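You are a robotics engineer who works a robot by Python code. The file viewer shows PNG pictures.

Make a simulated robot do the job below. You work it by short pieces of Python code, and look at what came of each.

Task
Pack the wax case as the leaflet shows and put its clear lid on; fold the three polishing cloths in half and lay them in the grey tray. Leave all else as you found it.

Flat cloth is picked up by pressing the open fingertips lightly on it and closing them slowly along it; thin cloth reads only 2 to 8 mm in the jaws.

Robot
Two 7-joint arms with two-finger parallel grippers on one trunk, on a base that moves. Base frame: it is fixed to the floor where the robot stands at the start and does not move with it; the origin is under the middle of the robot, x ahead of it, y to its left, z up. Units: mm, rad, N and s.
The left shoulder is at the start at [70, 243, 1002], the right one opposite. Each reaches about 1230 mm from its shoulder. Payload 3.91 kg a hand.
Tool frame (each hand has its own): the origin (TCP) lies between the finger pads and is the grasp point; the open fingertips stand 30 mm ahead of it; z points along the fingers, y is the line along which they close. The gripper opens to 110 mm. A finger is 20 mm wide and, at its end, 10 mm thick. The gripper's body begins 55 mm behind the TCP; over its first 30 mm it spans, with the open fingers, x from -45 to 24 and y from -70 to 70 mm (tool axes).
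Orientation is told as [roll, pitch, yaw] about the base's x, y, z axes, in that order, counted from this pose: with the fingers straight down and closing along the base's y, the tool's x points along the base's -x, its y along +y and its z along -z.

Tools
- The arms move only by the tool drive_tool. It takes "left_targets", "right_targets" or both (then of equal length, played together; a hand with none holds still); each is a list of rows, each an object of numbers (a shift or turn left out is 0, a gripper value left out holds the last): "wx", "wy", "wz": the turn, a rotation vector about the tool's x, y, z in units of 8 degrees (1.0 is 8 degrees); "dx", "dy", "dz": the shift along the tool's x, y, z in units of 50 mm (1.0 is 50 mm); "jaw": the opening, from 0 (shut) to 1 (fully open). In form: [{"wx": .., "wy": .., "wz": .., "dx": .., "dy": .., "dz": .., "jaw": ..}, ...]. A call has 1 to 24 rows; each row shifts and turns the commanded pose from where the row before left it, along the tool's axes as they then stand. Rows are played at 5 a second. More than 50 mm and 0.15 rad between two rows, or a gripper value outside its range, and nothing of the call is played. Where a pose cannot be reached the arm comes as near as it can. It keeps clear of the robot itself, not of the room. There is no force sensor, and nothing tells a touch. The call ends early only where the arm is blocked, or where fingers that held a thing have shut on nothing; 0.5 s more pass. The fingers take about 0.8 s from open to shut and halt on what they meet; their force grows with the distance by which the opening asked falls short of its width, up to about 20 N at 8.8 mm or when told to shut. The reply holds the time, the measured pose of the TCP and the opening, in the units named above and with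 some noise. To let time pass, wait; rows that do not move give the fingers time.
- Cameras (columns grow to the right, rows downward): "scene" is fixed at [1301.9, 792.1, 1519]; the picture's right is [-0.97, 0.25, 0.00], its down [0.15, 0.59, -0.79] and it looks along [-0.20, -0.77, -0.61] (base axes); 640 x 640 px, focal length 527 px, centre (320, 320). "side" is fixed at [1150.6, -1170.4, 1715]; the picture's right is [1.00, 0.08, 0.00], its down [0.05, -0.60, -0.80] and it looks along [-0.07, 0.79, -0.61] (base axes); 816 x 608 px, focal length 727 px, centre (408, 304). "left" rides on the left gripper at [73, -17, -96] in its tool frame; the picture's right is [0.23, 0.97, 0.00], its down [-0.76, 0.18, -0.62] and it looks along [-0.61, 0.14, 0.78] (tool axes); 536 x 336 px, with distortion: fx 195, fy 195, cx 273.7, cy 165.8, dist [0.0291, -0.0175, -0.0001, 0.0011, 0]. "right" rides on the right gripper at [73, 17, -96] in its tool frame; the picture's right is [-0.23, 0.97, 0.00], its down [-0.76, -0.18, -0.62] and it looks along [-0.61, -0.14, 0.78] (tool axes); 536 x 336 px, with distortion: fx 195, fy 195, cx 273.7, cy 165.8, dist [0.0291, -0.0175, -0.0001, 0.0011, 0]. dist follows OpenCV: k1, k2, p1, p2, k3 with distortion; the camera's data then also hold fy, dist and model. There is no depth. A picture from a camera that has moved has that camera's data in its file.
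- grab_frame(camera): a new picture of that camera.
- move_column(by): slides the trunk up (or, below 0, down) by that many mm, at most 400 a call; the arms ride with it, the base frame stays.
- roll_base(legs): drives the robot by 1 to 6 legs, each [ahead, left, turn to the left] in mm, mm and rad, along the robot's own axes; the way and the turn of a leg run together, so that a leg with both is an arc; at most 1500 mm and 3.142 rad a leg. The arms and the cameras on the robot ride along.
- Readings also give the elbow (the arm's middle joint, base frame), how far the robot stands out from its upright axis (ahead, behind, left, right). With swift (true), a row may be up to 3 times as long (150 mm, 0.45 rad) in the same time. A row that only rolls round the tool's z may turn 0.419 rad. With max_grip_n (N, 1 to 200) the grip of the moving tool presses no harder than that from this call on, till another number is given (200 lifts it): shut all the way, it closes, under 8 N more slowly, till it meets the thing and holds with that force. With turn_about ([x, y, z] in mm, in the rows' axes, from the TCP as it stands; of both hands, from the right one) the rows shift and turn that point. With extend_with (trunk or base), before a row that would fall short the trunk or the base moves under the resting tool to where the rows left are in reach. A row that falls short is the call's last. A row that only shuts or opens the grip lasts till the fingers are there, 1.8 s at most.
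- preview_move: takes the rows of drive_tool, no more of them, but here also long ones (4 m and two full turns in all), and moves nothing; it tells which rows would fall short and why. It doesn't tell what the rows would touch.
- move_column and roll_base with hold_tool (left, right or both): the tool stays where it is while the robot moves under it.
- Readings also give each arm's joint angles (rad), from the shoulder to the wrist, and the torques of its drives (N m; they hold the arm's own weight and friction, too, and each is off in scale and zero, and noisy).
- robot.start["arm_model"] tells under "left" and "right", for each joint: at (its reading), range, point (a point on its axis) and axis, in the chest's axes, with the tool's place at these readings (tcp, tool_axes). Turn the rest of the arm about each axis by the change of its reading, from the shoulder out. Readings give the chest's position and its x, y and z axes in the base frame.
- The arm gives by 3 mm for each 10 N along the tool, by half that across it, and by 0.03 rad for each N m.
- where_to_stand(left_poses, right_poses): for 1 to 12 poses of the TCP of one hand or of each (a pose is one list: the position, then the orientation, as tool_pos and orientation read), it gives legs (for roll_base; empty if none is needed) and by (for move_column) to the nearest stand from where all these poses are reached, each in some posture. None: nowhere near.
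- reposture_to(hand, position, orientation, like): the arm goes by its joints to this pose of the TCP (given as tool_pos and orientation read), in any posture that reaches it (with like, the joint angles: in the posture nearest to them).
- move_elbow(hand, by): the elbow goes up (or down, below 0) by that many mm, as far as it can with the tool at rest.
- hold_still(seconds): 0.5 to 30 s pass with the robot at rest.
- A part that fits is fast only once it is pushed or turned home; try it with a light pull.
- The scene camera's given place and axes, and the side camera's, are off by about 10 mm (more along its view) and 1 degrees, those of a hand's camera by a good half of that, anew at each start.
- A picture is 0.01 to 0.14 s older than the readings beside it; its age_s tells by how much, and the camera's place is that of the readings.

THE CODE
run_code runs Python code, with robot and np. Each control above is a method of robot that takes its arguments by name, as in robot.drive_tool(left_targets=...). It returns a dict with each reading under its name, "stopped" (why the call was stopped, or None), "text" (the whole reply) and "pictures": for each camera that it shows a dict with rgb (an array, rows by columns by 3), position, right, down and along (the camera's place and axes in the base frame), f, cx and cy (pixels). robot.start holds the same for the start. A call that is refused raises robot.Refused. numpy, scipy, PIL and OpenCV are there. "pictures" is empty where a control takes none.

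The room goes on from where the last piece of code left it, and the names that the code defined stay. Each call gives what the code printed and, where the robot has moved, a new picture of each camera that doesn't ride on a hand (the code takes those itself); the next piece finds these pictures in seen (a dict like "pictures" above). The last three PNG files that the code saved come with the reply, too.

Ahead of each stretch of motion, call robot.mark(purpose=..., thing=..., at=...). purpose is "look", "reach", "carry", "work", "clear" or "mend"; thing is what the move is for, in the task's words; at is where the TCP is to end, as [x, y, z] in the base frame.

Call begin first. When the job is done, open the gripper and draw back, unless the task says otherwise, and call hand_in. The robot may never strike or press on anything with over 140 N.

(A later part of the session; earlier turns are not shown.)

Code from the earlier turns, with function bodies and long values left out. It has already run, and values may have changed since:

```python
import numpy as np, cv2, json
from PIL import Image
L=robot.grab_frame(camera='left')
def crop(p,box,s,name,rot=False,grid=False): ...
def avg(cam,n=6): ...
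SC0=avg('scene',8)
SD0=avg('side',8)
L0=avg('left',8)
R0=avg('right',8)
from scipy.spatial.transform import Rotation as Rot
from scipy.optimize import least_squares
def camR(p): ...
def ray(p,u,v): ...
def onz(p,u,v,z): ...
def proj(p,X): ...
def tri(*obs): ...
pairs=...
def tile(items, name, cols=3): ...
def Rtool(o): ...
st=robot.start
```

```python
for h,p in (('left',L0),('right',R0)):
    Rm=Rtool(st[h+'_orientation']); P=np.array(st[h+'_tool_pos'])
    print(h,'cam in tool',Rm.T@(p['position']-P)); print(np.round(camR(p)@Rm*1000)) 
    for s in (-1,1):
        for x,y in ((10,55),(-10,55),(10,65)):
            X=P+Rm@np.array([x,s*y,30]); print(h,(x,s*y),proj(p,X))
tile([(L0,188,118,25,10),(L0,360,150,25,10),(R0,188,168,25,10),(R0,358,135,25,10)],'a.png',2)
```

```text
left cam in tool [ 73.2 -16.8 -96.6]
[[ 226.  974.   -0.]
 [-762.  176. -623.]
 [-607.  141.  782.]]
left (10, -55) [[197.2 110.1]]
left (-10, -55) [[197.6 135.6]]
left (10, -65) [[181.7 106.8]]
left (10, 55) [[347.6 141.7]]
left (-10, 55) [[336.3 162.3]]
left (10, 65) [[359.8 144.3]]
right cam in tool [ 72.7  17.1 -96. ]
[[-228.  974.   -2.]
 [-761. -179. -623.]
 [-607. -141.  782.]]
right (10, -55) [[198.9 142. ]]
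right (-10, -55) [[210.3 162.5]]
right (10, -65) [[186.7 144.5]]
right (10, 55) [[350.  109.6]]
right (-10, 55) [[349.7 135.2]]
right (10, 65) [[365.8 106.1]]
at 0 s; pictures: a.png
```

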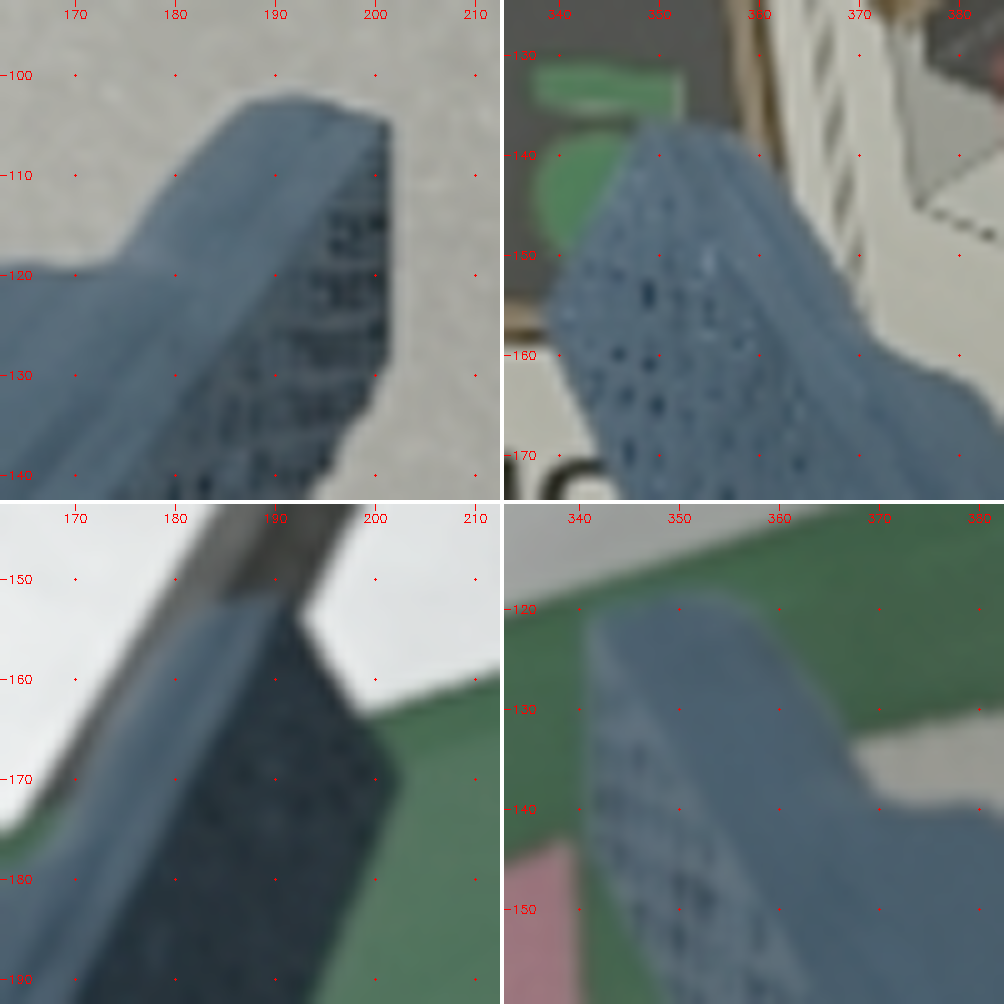

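```python
CAL={k:np.zeros(6) for k in ('scene','side','left','right')}
def corr(p,cam,c=None):
    c=CAL[cam] if c is None else c
    Rc=camR(p); U,_,Vt=np.linalg.svd(Rc); Rc=U@Vt
    q=dict(p); q['position']=np.array(p['position'],float)+Rc.T@c[:3]
    Rn=Rot.from_rotvec(c[3:]).as_matrix()@Rc
    q['right'],q['down'],q['along']=Rn
    return q
PICS={'SC0':(SC0,'scene'),'SD0':(SD0,'side'),'L0':(L0,'left'),'R0':(R0,'right')}
# name: (dz above table or None, {pic:(u,v)})
PTS={
'pinkFR':(1.5,{'SC0':(289.3,231.5),'SD0':(364.5,526.3)}),
'pinkFL':(1.5,{'SC0':(322.8,279.2),'SD0':(366.5,399.5)}),
'pinkNR':(1.5,{'SC0':(373.8,215.6),'SD0':(185.2,528.4),'R0':(218.7,177.2)}),
'pinkNL':(1.5,{'SC0':(417.5,258.8),'SD0':(216.4,401.7),'R0':(339.2,143),'L0':(2.8,55.5)}),
'yelNR':(1.5,{'SC0':(310.8,288.2),'SD0':(390.3,388.8)}),
'yelNL':(1.5,{'SC0':(355.3,355.5),'SD0':(388.7,301.1),'R0':(468.7,206.2)}),
'yelFL':(1.5,{'SC0':(227.8,388.8),'SD0':(515.4,299.7)}),
'whFR':(1.5,{'SC0':(332.2,288.8),'SD0':(364.6,381.2)}),
'whNR':(1.5,{'SC0':(429,267.4),'SD0':(218.6,382.7),'L0':(34,54)}),
'whFL':(1.5,{'SC0':(380.8,357),'SD0':(366.4,295),'R0':(484.3,192.7)}),
'whNL':(1.5,{'SD0':(240.4,296.4),'L0':(236.8,78.2),'R0':(533.8,86)}),
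'stFR':(3,{'SC0':(418,353.8),'SD0':(332,289.4),'R0':(505.5,168.8)}),
'stFL':(3,{'SC0':(565.5,530.8),'SD0':(337.8,193)}),
'tabNR':(0,{'SC0':(352.2,186.4),'R0':(127.7,191.8)}),
'gus':(3,{'SC0':(444.7,379.2),'SD0':(328.3,267.3)}),
'leafTR':(None,{'SC0':(454.7,236.8),'SD0':(301.5,179)}),
'redlab':(None,{'SC0':(175.5,259),'SD0':(575,463.5)}),
'greenlab':(None,{'SC0':(190.5,291),'SD0':(549.5,393)}),
'bluetop':(None,{'SC0':(240,376.3),'SD0':(505.5,270.5)}),
'greentop':(None,{'SC0':(201.7,375.5),'SD0':(538.7,277.5)}),
'redtop':(None,{'SC0':(200,428.5),'SD0':(541.5,245)}),
'purptop':(None,{'SC0':(275.5,623),'SD0':(508,174.5)}),
}
KNOWN=[]  # (X,pic,(u,v),sigma)
def tp(r,h,x): return np.array(r[h+'_tool_pos'])+Rtool(r[h+'_orientation'])@np.array(x,float)
for h,s,a,b in (('left',-1,(509,264.5),(222,236.8)),('left',1,(543.8,298.2),(238,205.8)),('right',-1,(453.2,157.2),(59,381.8)),('right',1,(474.8,174.5),(94.3,328.6))):
    X=tp(st,h,[0,s*59,30]); KNOWN+=[(X,'SC0',a,0.8),(X,'SD0',b,0.8)]
for x,uv in (((9.5,-55,30),(201.5,104.5)),((-9.5,-55,30),(201.5,129)),((9.5,55,30),(349,137)),((-9.5,55,30),(338.5,156))):
    KNOWN.append((tp(L,'left',x) if 'left_tool_pos' in L else tp(st,'left',x),'L0',uv,1.0))
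for x,uv in (((9.5,-55,30),(191.5,151.5)),((-9.5,-55,30),(202.7,169.5)),((9.5,55,30),(340.5,121)),((-9.5,55,30),(340.7,144))):
    KNOWN.append((tp(st,'right',x),'R0',uv,1.0))
ZT=803.
def bundle(verbose=True):
    global ZT,XYZ
    cams=list(CAL); names=list(PTS)
    X0=[]
    for n in names:
        dz,ob=PTS[n]
        if len(ob)>1: X0.append(tri(*[(corr(*PICS[k]),*uv) for k,uv in ob.items()])[0])
        else:
            k,uv=list(ob.items())[0]; X0.append(onz(corr(*PICS[k]),*uv,ZT+dz))
    x0=np.concatenate([np.concatenate([CAL[c] for c in cams]),[ZT],np.ravel(X0)])
    def res(x,lab=None):
        C={c:x[6*i:6*i+6] for i,c in enumerate(cams)}; zt=x[24]; X=x[25:].reshape(-1,3)
        Q={k:corr(p,c,C[c]) for k,(p,c) in PICS.items()}
        r=[]
        for c in cams:
            s=1 if c in('scene','side') else 0.55
            r+=list(C[c][:3]/(np.array([8,8,14])*s))+list(C[c][3:]/(0.013*s))
        for n,Xi in zip(names,X):
            dz,ob=PTS[n]
            if dz is not None: r.append((Xi[2]-zt-dz)/0.8)
            for k,uv in ob.items():
                e=proj(Q[k],Xi)[0]-uv; r+=list(e/0.5)
                if lab is not None: lab.append((n,k,e))
        for Xk,k,uv,sg in KNOWN:
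            e=proj(Q[k],Xk)[0]-uv; r+=list(e/sg)
            if lab is not None: lab.append(('known',k,e))
        return np.array(r)
    sol=least_squares(res,x0,loss='soft_l1',f_scale=2,x_scale='jac')
    x=sol.x
    for i,c in enumerate(cams): CAL[c]=x[6*i:6*i+6]
    ZT=x[24]; XYZ=dict(zip(names,x[25:].reshape(-1,3)))
    lab=[]; res(x,lab)
    cov=np.linalg.inv(sol.jac.T@sol.jac); sd=np.sqrt(np.diag(cov))
    print('ZT',round(ZT,1),'+-',round(sd[24],1),'rms',np.sqrt(np.mean([e@e for _,_,e in lab])))
    for c in cams: print(c,CAL[c][:3],np.degrees(CAL[c][3:]))
    print('big',[(n,k,np.round(e,1).tolist()) for n,k,e in lab if np.linalg.norm(e)>1.0])
    if verbose:
        for i,n in enumerate(names): print(n,XYZ[n],sd[25+3*i:28+3*i])
bundle()
```

```text
ZT 798.5 +- 1.0 rms 0.2643059915109073
scene [ 5.9 -5.6  9.5] [ 0.5 -0.3 -0.5]
side [0.4 2.3 1.8] [ 0.1 -0.3 -0.1]
left [-1.6  4.7 -2.1] [-0.   0.1  0.1]
right [ 4.4 -8.7 -1.5] [ 0.9 -0.6 -0.2]
big []
pinkFR [1037.6 -524.1  799.7] [1.8 1.6 1.2]
pinkFL [1009.  -263.2  799.9] [1.6 1.6 1.2]
pinkNR [ 775.5 -549.1  800.3] [1.3 1.2 1.1]
pinkNL [ 746.9 -290.3  800. ] [0.9 0.9 1. ]
yelNR [1047.8 -233.   799.9] [1.6 1.6 1.2]
yelNL [1019.3   25.9  799.9] [1.5 1.5 1.2]
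yelFL [1282.1   51.6  799.9] [2.1 2.3 1.3]
whFR [ 999.3 -217.   799.9] [1.5 1.6 1.2]
whNR [ 737.1 -242.4  800.3] [0.9 1.  1. ]
whFL [970.8  43.2 799.9] [1.4 1.5 1.1]
whNL [708.5  16.8 800.1] [0.8 0.8 1. ]
stFR [895.6  55.  801.3] [1.2 1.4 1.1]
stFL [843.3 471.6 801.5] [1.7 2.1 1.2]
tabNR [ 770.9 -771.2  798.3] [1.9 2.5 1.2]
gus [874.6 136.8 801.2] [1.3 1.6 1.1]
leafTR [ 854.5   50.5 1062.1] [1.2 1.5 1.1]
redlab [1353.  -405.7  829.3] [2.5 2.3 1.9]
greenlab [1325.7 -252.4  829.8] [2.3 2.3 1.8]
bluetop [1257.8   79.9  852.8] [2.  2.3 1.6]
greentop [1324.6   59.8  853. ] [2.2 2.4 1.7]
redtop [1338.2  183.8  852.8] [2.2 2.5 1.8]
purptop [1276.8  507.1  853.9] [2.3 2.6 2.1]
at 0 s; pictures: none, as the robot has not moved
```

```python
from scipy.spatial.transform import Slerp
def Ry(a): return Rot.from_rotvec([0,a,0]).as_matrix()
def Rz(a): return Rot.from_rotvec([0,0,a]).as_matrix()
def Rx(a): return Rot.from_rotvec([a,0,0]).as_matrix()
R0t=np.diag([-1.,1,-1])
def down(yaw_deg,lean=0,roll=0): return Rz(np.radians(yaw_deg))@Ry(-np.radians(lean))@Rx(np.radians(roll))@R0t
def eul(Rm): return Rot.from_matrix(Rm@R0t).as_euler('xyz')
def pose6(P,Rm): return [float(v) for v in P]+[float(v) for v in eul(Rm)]
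LAST=dict(st)
CMD={h:[np.array(st[h+'_tool_pos'],float),Rtool(st[h+'_orientation']),110.] for h in('left','right')}
def meas(h,r=None):
    r=r or LAST; return np.array(r[h+'_tool_pos'],float),Rtool(r[h+'_orientation'])
def sync(hs=('left','right')):
    for h in hs: CMD[h][0],CMD[h][1]=meas(h)
def dense(start,wps,rad=40):
    # wps: (P,R,jaw_mm) ; None keeps the last. rounded corners; returns samples and a cost axis
    W=[start]
    for w in wps:
        w=list(w)+[None]*(3-len(w))
        W.append([np.array(w[0],float) if w[0] is not None else W[-1][0], w[1] if w[1] is not None else W[-1][1], w[2] if w[2] is not None else W[-1][2]])
    def lerp(a,b,t):
        rv=Rot.from_matrix(a[1].T@b[1]).as_rotvec()
        return [a[0]+(b[0]-a[0])*t,a[1]@Rot.from_rotvec(rv*t).as_matrix(),a[2]+(b[2]-a[2])*t]
    def dist(a,b): return max(np.linalg.norm(a[0]-b[0]),Rot.from_matrix(a[1].T@b[1]).magnitude()*335,1e-3)
    S=[W[0]]; cur=W[0]
    for i in range(1,len(W)):
        if i<len(W)-1 and rad>0:
            d0,d1=dist(W[i-1],W[i]),dist(W[i],W[i+1]); r=min(rad,0.49*d0,0.49*d1)
            a=lerp(W[i],W[i-1],r/d0); b=lerp(W[i],W[i+1],r/d1)
            S+=[lerp(cur,a,t) for t in np.linspace(0,1,21)[1:]]
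            S+=[lerp(lerp(a,W[i],t),lerp(W[i],b,t),t) for t in np.linspace(0,1,13)[1:]]
            cur=b
        else:
            S+=[lerp(cur,W[i],t) for t in np.linspace(0,1,21)[1:]]; cur=W[i]
    s=np.concatenate([[0],np.cumsum([dist(a,b) for a,b in zip(S,S[1:])])])
    def at(x):
        k=int(np.clip(np.searchsorted(s,x)-1,0,len(S)-2)); return lerp(S[k],S[k+1],np.clip((x-s[k])/(s[k+1]-s[k]),0,1))
    return at,s[-1]
def profile(Lg,v,a0=18,a1=12,n=None):
    for m in range(n or 1,400):
        st_=np.array([min(v,a0*(k+1),a1*(m-k)) for k in range(m)],float)
        if st_.sum()>=Lg or n: return np.cumsum(st_)/st_.sum()
def plan(left=None,right=None,v=46,rad=40,a0=18,a1=12,n=None):
    D={h:dense(CMD[h],w,rad) for h,w in(('left',left),('right',right)) if w is not None}
    f=profile(max(d[1] for d in D.values()),v,a0,a1,n)
    return {h:[at(Lg*x) for x in f] for h,(at,Lg) in D.items()}
def torows(start,poses):
    rows=[]; P,Rm=start[0],start[1]
    for Q,S,j in poses:
        d=Rm.T@(Q-P)/50; w=Rot.from_matrix(Rm.T@S).as_rotvec()/np.radians(8)
        rows.append(dict(dx=float(d[0]),dy=float(d[1]),dz=float(d[2]),wx=float(w[0]),wy=float(w[1]),wz=float(w[2]),jaw=float(np.clip(j/110,0,1))))
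        P,Rm=Q,S
    return rows
def prev(pl):
    n=len(next(iter(pl.values()))); idx=np.unique(np.round(np.linspace(0,n-1,min(n,24))).astype(int))
    r=robot.preview_move(**{h+'_targets':torows(CMD[h],[p[i] for i in idx]) for h,p in pl.items()})
    print(n,'rows:',r['text']); return r
def show(r=None):
    r=r or LAST
    for h in('left','right'):
        P,Rm=meas(h,r)
        print(h,P,'ori',np.degrees(r[h+'_orientation']),'w',r[h+'_width'],'err',P-CMD[h][0],np.degrees(Rot.from_matrix(Rm@CMD[h][1].T).as_rotvec()),'elb',r[h+'_elbow'],'q',np.round(r[h+'_joint angles'],2).tolist())
    print('t',r['time_s'],'base',r['robot x, y, heading'],'chest',r['chest position'],'stopped',r['stopped'])
def play(pl,quiet=False,**kw):
    global LAST
    n=len(next(iter(pl.values()))); k=-(-n//24); edges=np.round(np.linspace(0,n,k+1)).astype(int)
    for a,b in zip(edges,edges[1:]):
        r=robot.drive_tool(**{h+'_targets':torows(CMD[h],p[a:b]) for h,p in pl.items()},**kw)
        LAST=r
        for h,p in pl.items(): CMD[h]=list(p[b-1])
        if r['stopped']:
            print('STOPPED',r['text']); break
    if not quiet: show(r)
    return r
def mark(purpose,thing,at): robot.mark(purpose=purpose,thing=thing,at=[float(v) for v in at])
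CAMT={}
for h,p in(('left',L0),('right',R0)):
    P,Rm=meas(h,st); CAMT[h]=(Rm.T@(p['position']-P),camR(p)@Rm)
def vcam(h,P,Rm):
    q=dict(L0 if h=='left' else R0); q['position']=P+Rm@CAMT[h][0]; q['right'],q['down'],q['along']=CAMT[h][1]@Rm.T
    return corr(q,h)
cL0=corr(L0,'left'); cSD=corr(SD0,'side'); cSC=corr(SC0,'scene')
BR=onz(cL0,246.8,78,803); BL=onz(cL0,527.3,109.5,803); TR=XYZ['leafTR']; TL=TR+BL-BR
print(BR,BL,TR,TL,proj(cSD,TL),proj(cSD,BR))
print('table corners',onz(cSD,252.7,183.7,ZT),onz(cSD,537.2,178,ZT),onz(cSC,113,229,ZT),XYZ['tabNR'])
def leafpt(a,b): return BL+(BR-BL)*a+(TR-BR)*b
for P,Rm in [((690,190,1110),down(0,30)),((680,200,1130),down(0,25)),((660,220,1130),down(0,30)),((670,230,1120),down(0,35))]:
    q=vcam('left',np.array(P,float),Rm)
    print(P,q['position'],[proj(q,leafpt(a,b))[0].round().tolist() for b in(1,0.45,0) for a in(0,.5,1)])
pl=plan(left=[((670,230,1120),down(0,35))]); r=prev(pl); print(r.keys())
```

```text
[704.3  30.2 803. ] [652.3 445.4 803. ] [ 854.5   50.5 1062.1] [ 802.5  465.6 1062.1] [[313.8  95.4]] [[239.9 291.5]]
table corners [611.1 509.3 798.5] [1361.7  601.6  798.5] [1519.5 -673.8  798.5] [ 770.9 -771.2  798.3]
(690, 190, 1110) [ 578.3  172.2 1162.4] [[451.0, 192.0], [306.0, 173.0], [159.0, 153.0], [483.0, 72.0], [327.0, 48.0], [164.0, 24.0], [503.0, -34.0], [345.0, -71.0], [173.0, -94.0]]
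(680, 200, 1130) [ 573.3  182.2 1191.9] [[433.0, 188.0], [297.0, 171.0], [156.0, 153.0], [453.0, 77.0], [312.0, 58.0], [166.0, 37.0], [466.0, -16.0], [325.0, -41.0], [175.0, -62.0]]
(660, 220, 1130) [ 548.3  202.2 1182.4] [[413.0, 181.0], [282.0, 164.0], [149.0, 146.0], [439.0, 72.0], [298.0, 52.0], [153.0, 30.0], [460.0, -27.0], [313.0, -54.0], [160.0, -75.0]]
(670, 230, 1120) [ 554.1  212.2 1162.4] [[415.0, 176.0], [279.0, 157.0], [139.0, 136.0], [454.0, 58.0], [297.0, 33.0], [137.0, 8.0], [482.0, -55.0], [317.0, -94.0], [143.0, -111.0]]
7 rows: every row is in reach
dict_keys(['stopped', 'text', 'every row is in reach', 'pictures'])
at 0 s; pictures: scene, side
```

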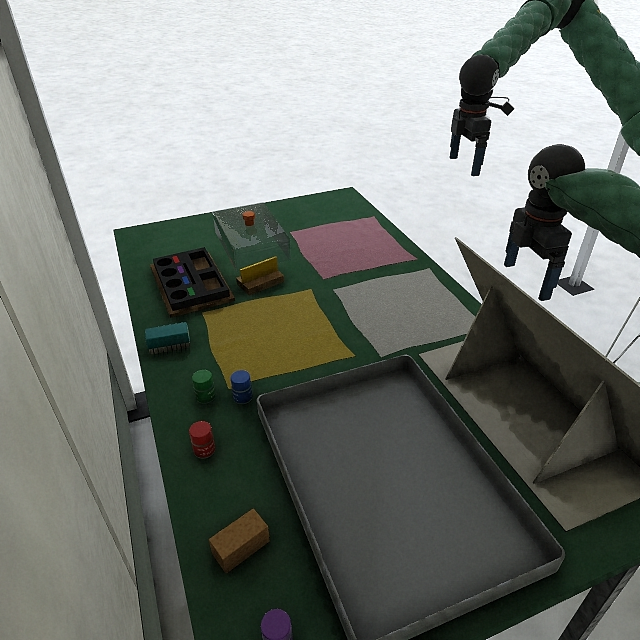

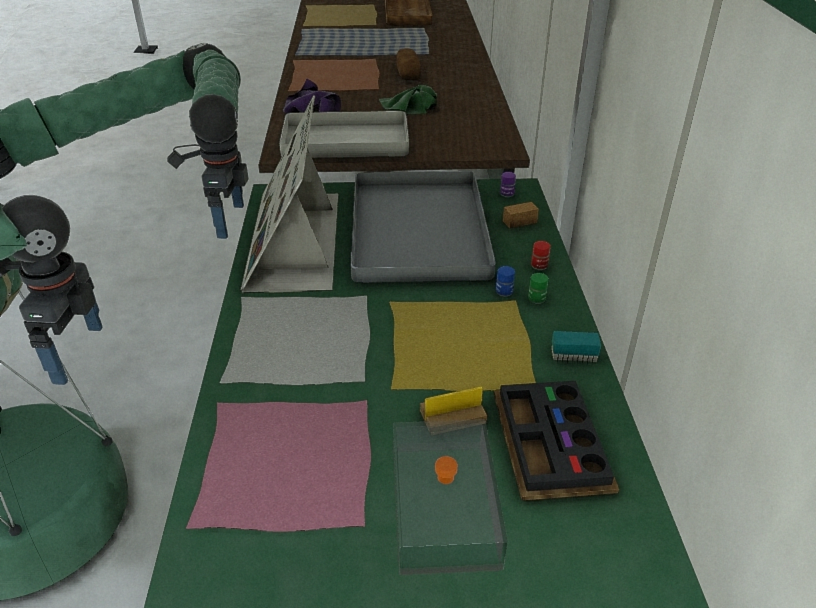

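```python
T=(675,205,1130)
mark('look','leaflet',T)
r=play(plan(left=[(T,down(3,37))]))
L1=avg('left',10); PICS['L1']=(L1,'left')
def rectify(q,o,ex,ey,W,H,s):
    a,b=np.meshgrid(np.arange(int(W*s))/s,np.arange(int(H*s))/s)
    X=o+a.reshape(-1,1)*ex+b.reshape(-1,1)*ey
    uv=proj(q,X).astype(np.float32).reshape(a.shape+(2,))
    return cv2.remap(q['rgb'],uv[...,0],uv[...,1],cv2.INTER_CUBIC)
ex=(BR-BL)/np.linalg.norm(BR-BL); ey=(BR-TR)/np.linalg.norm(BR-TR)
Image.fromarray(rectify(corr(L1,'left'),TL-10*ex-10*ey,ex,ey,440,320,3.2)).save('a.png')
crop(L1,(0,0,536,336),2,'b.png',rot=True)
```

```text
left [ 673.9  206.  1131. ] ori [ -0.2 -36.9   3.1] w 110.0 err [-1.1  1.   1. ] [-0.2  0.1 -0. ] elb [392.9, 654.0, 1143.0] q [1.96, 0.93, -1.4, 2.15, -1.73, 1.65, -1.89]
right [ 597.9 -394.5 1023.7] ori [0.2 0.1 0. ] w 110.0 err [0.3 0.3 0. ] [ 0.1  0.1 -0. ] elb [184.0, -674.0, 1308.9] q [-0.25, 2.19, 0.4, 2.1, 2.13, -1.34, 0.67]
t 2.6 base [-1.3, 0.4, 0.001] chest [7.0, -0.7, 1001.0] stopped None
at 3 s; pictures: scene, side, a.png, b.png
```

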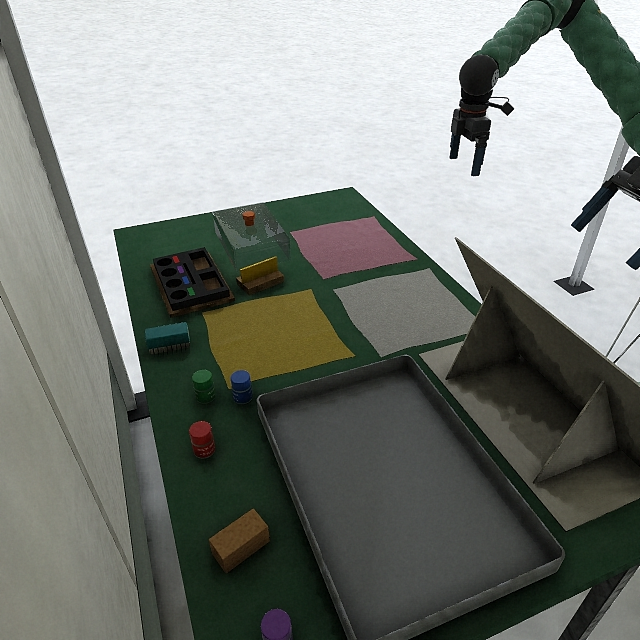

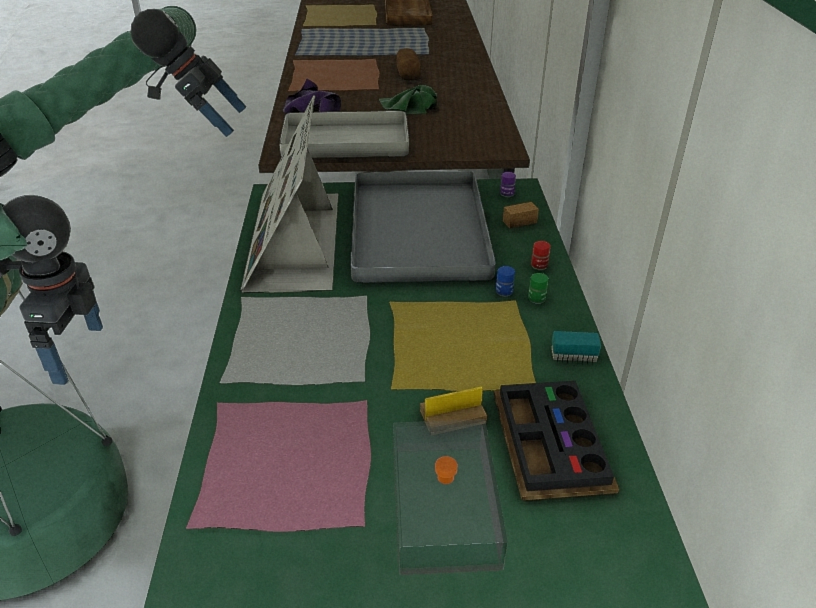

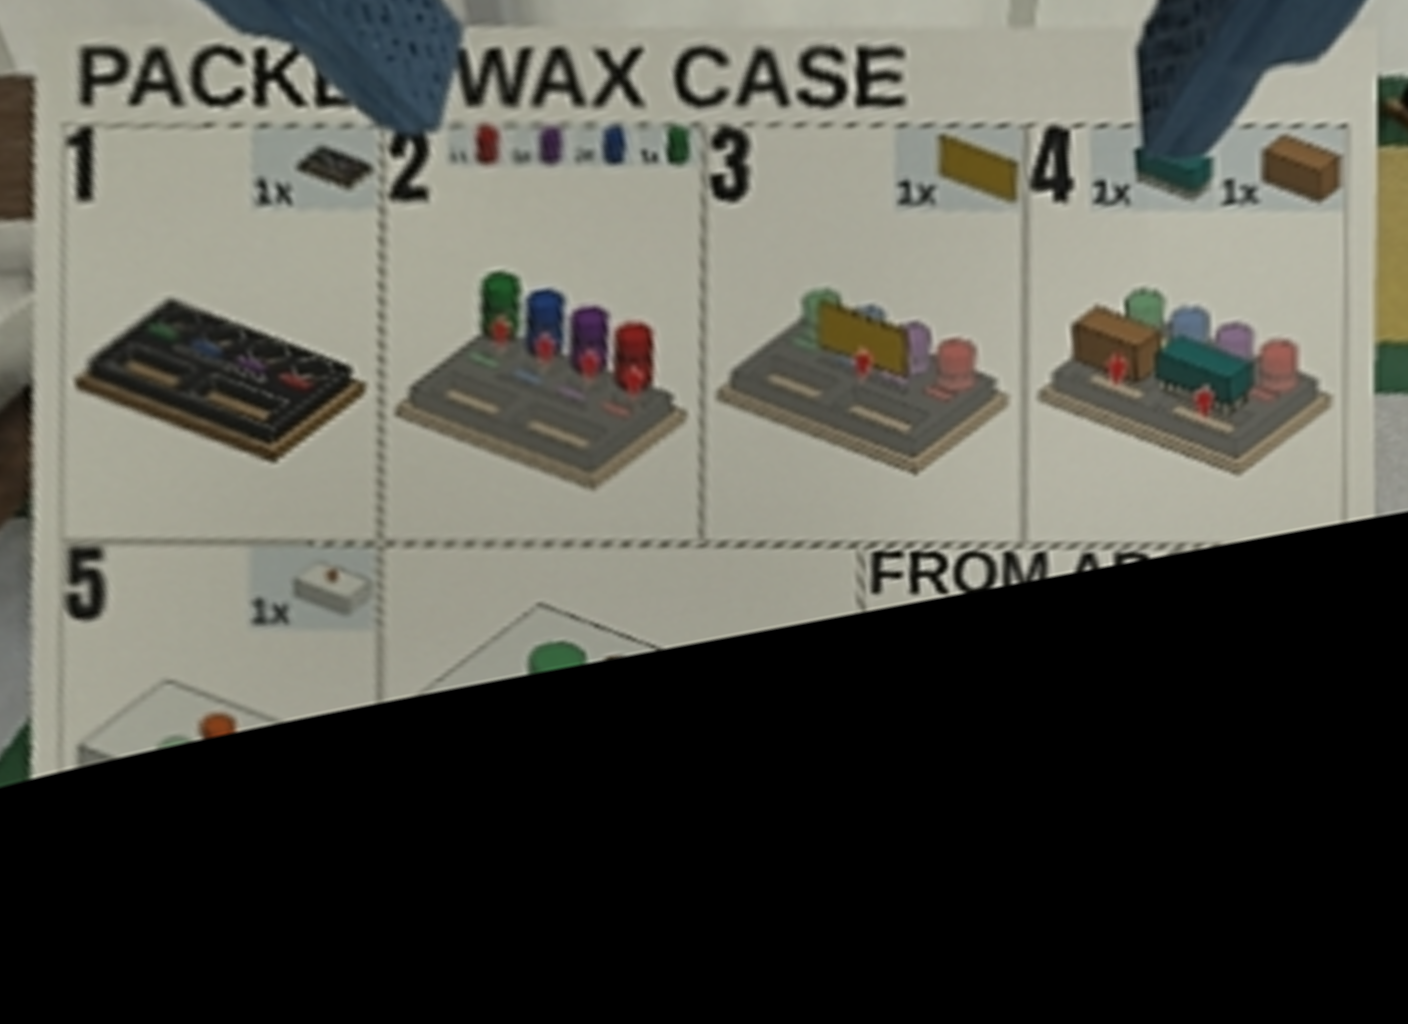

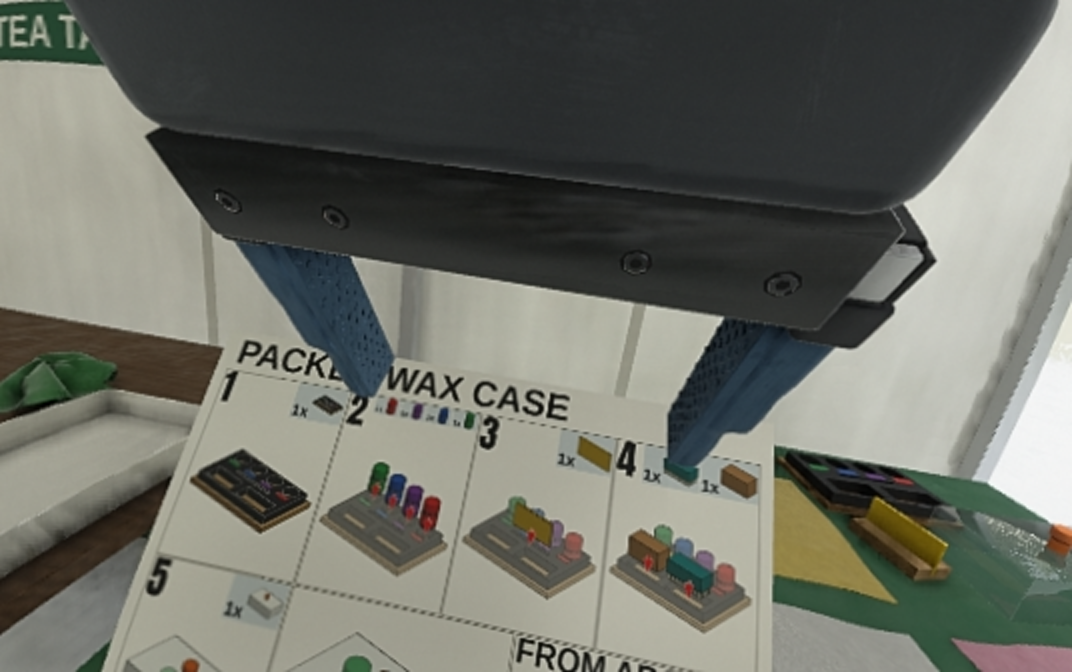

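```python
AM=robot.start['arm_model']
def fk(h,q):
    m=AM[h]; Rm=np.eye(3); t=np.zeros(3); pts=[]
    for i in range(7):
        p=np.array(m['point'][i]); a=np.array(m['axis'][i]); a=a/np.linalg.norm(a)
        pts.append(Rm@p+t)
        Ri=Rot.from_rotvec(a*(q[i]-m['at'][i])).as_matrix()
        t=t+Rm@(p-Ri@p); Rm=Rm@Ri
    return Rm@np.array(m['tcp'])+t, Rm@np.array(m['tool_axes']).T, np.array(pts)
for q4 in (0.035,0.2,0.4,0.6,0.8,1.0,1.5,2,2.5):
    q=np.array(AM['left']['at']); q[3]=q4; _,_,pts=fk('left',q); print(q4,round(np.linalg.norm(pts[5]-pts[1])),end='; ')
print()
SC1=avg('scene',12); SD1=avg('side',12)
def bright(p,g=0.6):
    q=dict(p); q['rgb']=(255*(p['rgb']/255.)**g).astype(np.uint8); return q
crop(bright(SD1),(485,370,630,510),8,'a.png',grid=10)
crop(bright(SC1),(140,235,245,325),11,'b.png',grid=10)
crop(bright(SD1),(385,375,515,585),6,'c.png',grid=10)
```

```text
0.035 1041; 0.2 1042; 0.4 1034; 0.6 1016; 0.8 987; 1.0 949; 1.5 812; 2 625; 2.5 400;
at 3 s; pictures: a.png, b.png, c.png
```

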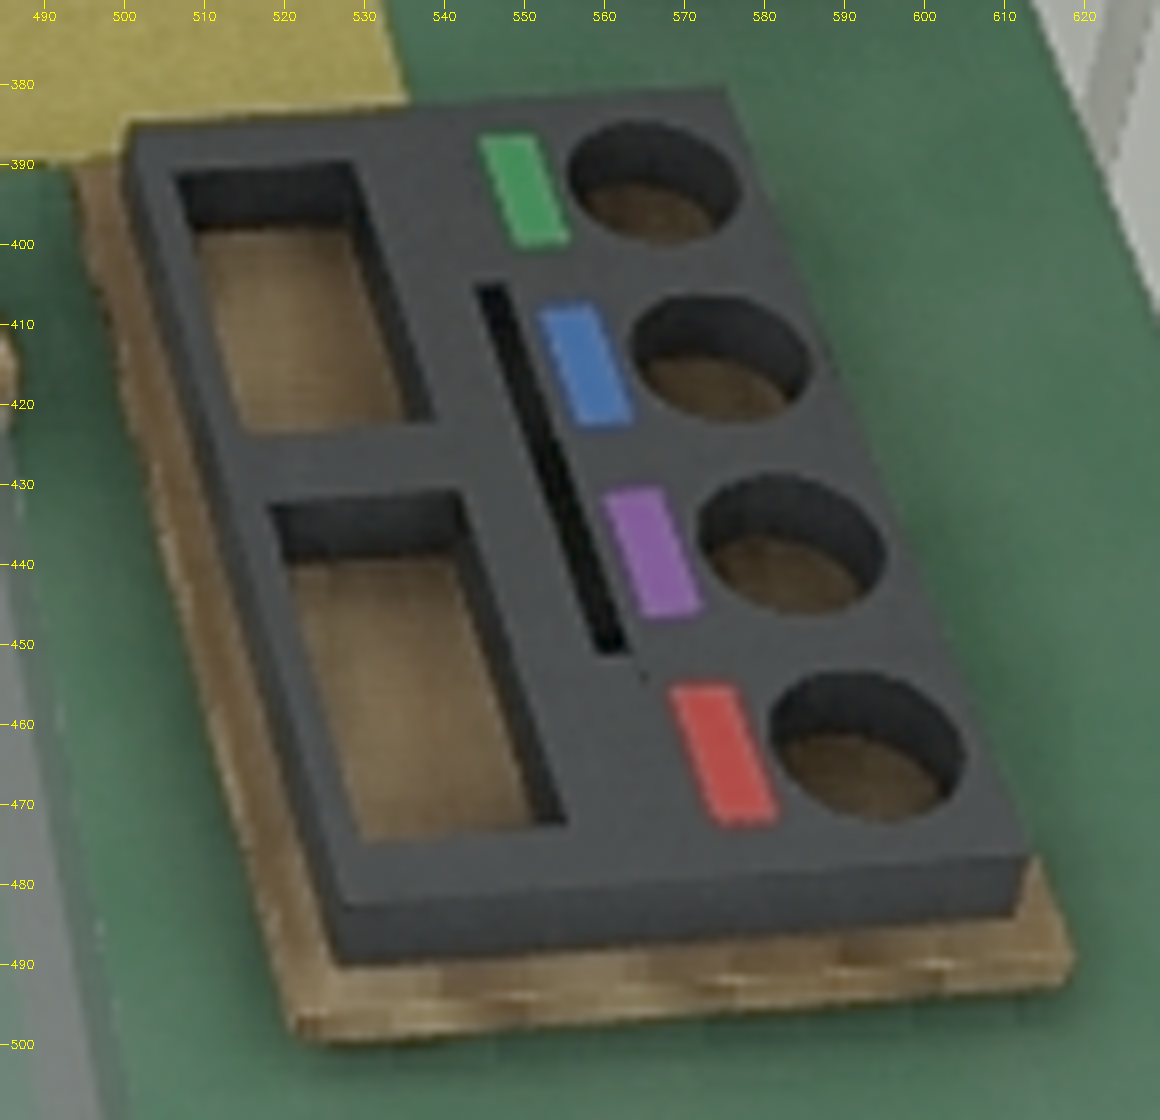

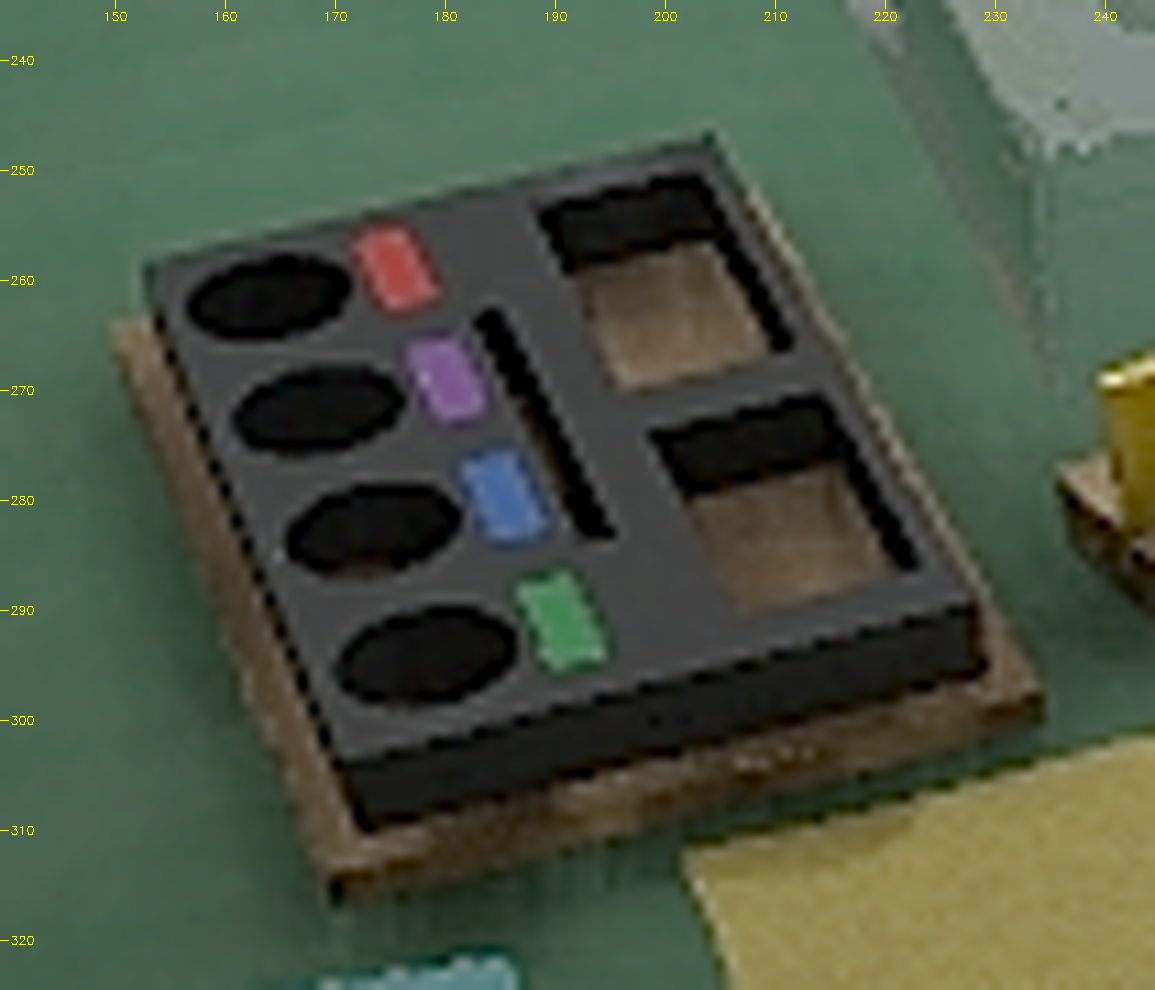

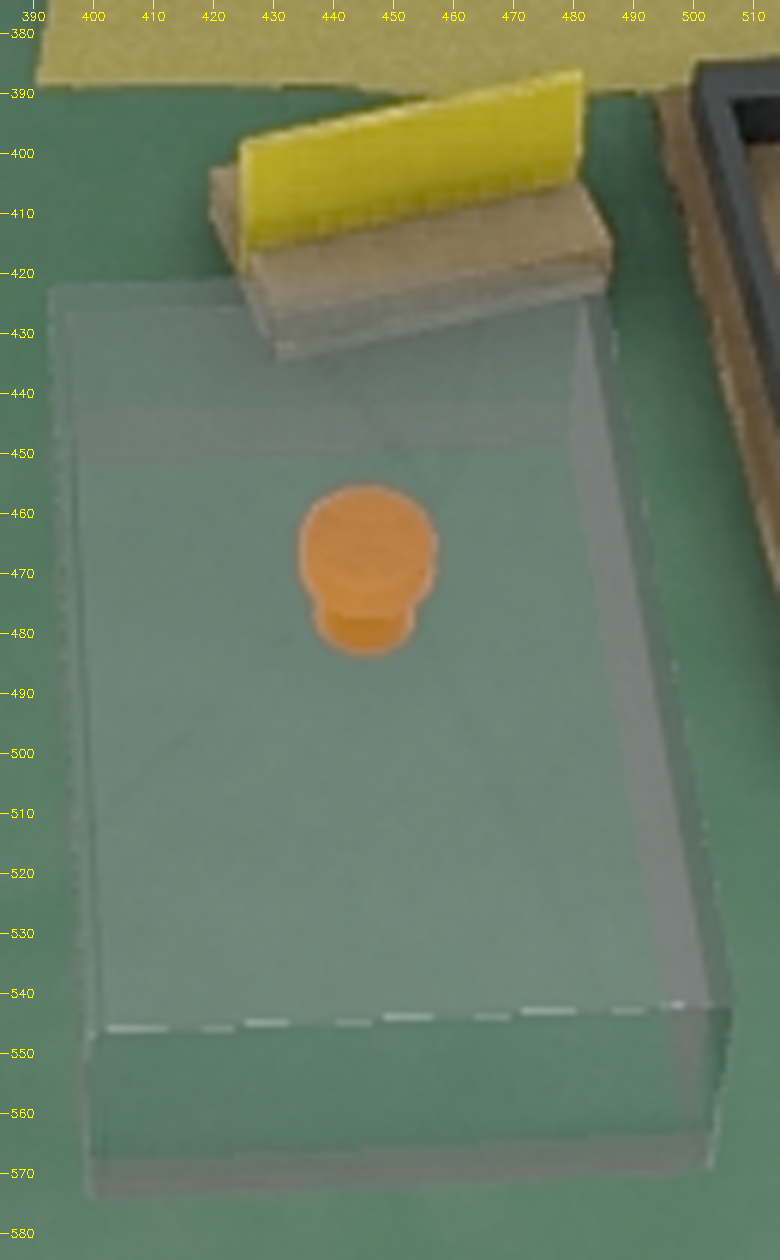

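```python
def cpx(box0,s): return lambda X,Y:(box0[0]+X/s-0.5,box0[1]+Y/s-0.5)
a=cpx((485,370),8); b=cpx((140,235),11); c=cpx((385,375),6)
PICS['SC1']=(SC1,'scene'); PICS['SD1']=(SD1,'side')
new={
'fNL':(a(128,122),b(978,600)),'fFL':(a(725,87),b(338,765)),'fFR':(a(1029,853),b(142,268)),'fNR':(a(342,904),b(712,134)),
'hG':(a(654,183),b(428,657)),'hB':(a(721,359),b(373,530)),'hP':(a(792,544),b(319,410)),'hR':(a(867,747),b(270,297)),
'greenlab':(a(524,190),b(562,621)),'bluelab':(a(586,366),b(504,497)),'purplab':(a(652,552),b(446,380)),'redlab':(a(723,753),b(396,268)),
'slotL':(a(490,285),b(600,540)),'slotR':(a(613,654),b(486,309)),
'cNL':(a(175,174),b(922,570)),'cFR':(a(437,422),b(648,431)),'bNL':(a(268,505),b(795,350)),'bFR':(a(569,824),b(535,208)),
'scrN':(c(241,143),cpx((130,190),5)(734,334)),'scrF':(c(582,73),cpx((130,190),5)(552,399)),
'knob':(c(368,535),cpx((130,190),5)(594,119)),
}
for k,(u,v) in new.items(): PTS[k]=(None,{'SD1':u,'SC1':v})
PTS['wNL']=(None,{'SC1':b(1042,692),'SD1':a(70,168)}); del PTS['wNL']
bundle(False)
for k in new: print(k,XYZ[k])
cSD=corr(SD1,'side'); cSC=corr(SC1,'scene')
ZF=np.mean([XYZ[k][2] for k in('fNL','fFL','fFR','fNR','hG','hB','hP','hR')]); print('ZF',ZF)
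S={k:onz(cSD,*a(*v),ZF) for k,v in dict(fNL=(128,122),fFL=(725,87),fFR=(1029,853),fNR=(342,904),hG=(654,183),hB=(721,359),hP=(792,544),hR=(867,747),hRl=(769,735),hRr=(965,757),
 s1=(474,286),s2=(506,284),s3=(631,653),s4=(596,655),c1=(175,174),c2=(355,162),c3=(437,422),c4=(245,435),b1=(268,505),b2=(462,491),b3=(569,824),b4=(362,842)).items()}
C0=np.mean([S[k] for k in('fNL','fFL','fFR','fNR')],0); d=S['fNL']+S['fFL']-S['fFR']-S['fNR']; yaw=np.arctan2(-d[0],d[1]); print(C0,np.degrees(yaw))
for k,v in S.items(): print(k,Rz(-yaw)@(v-C0))
print('lid',[onz(cSD,*c(*v),ZT) for v in((88,1199),(713,1170))],[onz(cSD,*c(*v),870) for v in((84,1036),(732,1007),(50,287),(604,268))])
crop(bright(SD1),(485,160,615,370),6,'a.png',grid=10)
crop(bright(SC1),(135,310,285,470),7,'b.png',grid=10)
crop(bright(SC1),(195,495,315,640),7,'c.png',grid=10)
```

```text
ZT 798.6 +- 1.0 rms 0.22793714492333092
scene [ 6.6 -6.   9.5] [ 0.5 -0.3 -0.6]
side [0.3 3.6 2.5] [ 0.  -0.3 -0.1]
left [-1.6  4.7 -2.1] [-0.   0.2  0.1]
right [ 4.4 -8.7 -1.6] [ 0.9 -0.6 -0.2]
big []
fNL [1241.4 -238.8  829.5]
fFL [1372.9 -216.1  828.3]
fFR [1408.4 -425.4  827.9]
fNR [1276.9 -449.   829.4]
hG [1353.9 -248.7  829.3]
hB [1362.8 -300.1  829.1]
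hP [1371.8 -351.   829.3]
hR [1380.5 -402.6  829.1]
greenlab [1325.8 -253.6  829.8]
bluelab [1334.7 -304.8  829.5]
purplab [1343.6 -355.5  829.6]
redlab [1352.3 -406.8  829.7]
slotL [1316.3 -282.6  829.5]
slotR [1333.4 -383.2  829.7]
cNL [1251.2 -253.7  829.1]
cFR [1302.7 -323.   829.4]
bNL [1267.5 -348.3  829. ]
bFR [1320.8 -426.3  829.2]
scrN [1113.1 -308.8  855.7]
scrF [1206.9 -273.8  855.8]
knob [1152.5 -477.   893.9]
ZF 828.9762642437036
[1324.8 -332.5  829. ] 9.565959150710336
fNL [-66.4 106.9   0. ]
fFL [ 66.4 106.1   0. ]
fFR [  66.6 -106.4    0. ]
fNR [ -66.6 -106.6    0. ]
hG [43.  78.1  0. ]
hB [43.2 25.7  0. ]
hP [ 43.6 -25.7   0. ]
hR [ 43.4 -78.3   0. ]
hRl [ 25.2 -73.7  -0. ]
hRr [ 61.6 -82.4   0. ]
s1 [-3.  51.2  0. ]
s2 [ 3.8 51.1  0. ]
s3 [  3.8 -50.9   0. ]
s4 [ -3.2 -50.8   0. ]
c1 [-59.3  90.    0. ]
c2 [-19.8  90.2   0. ]
c3 [-19.9  13.5   0. ]
c4 [-60.   13.4  -0. ]
b1 [-59.4  -5.9   0. ]
b2 [-19.3  -5.7   0. ]
b3 [-19.1 -91.7   0. ]
b4 [-59.5 -92.4   0. ]
lid [array([1095.1, -598. ,  798.6]), array([1239.7, -579.2,  798.6])] [array([1095.2, -603.1,  870. ]), array([1238.1, -584.6,  870. ]), array([1066.7, -380. ,  870. ]), array([1211.3, -362. ,  870. ])]
at 3 s; pictures: a.png, b.png, c.png
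```

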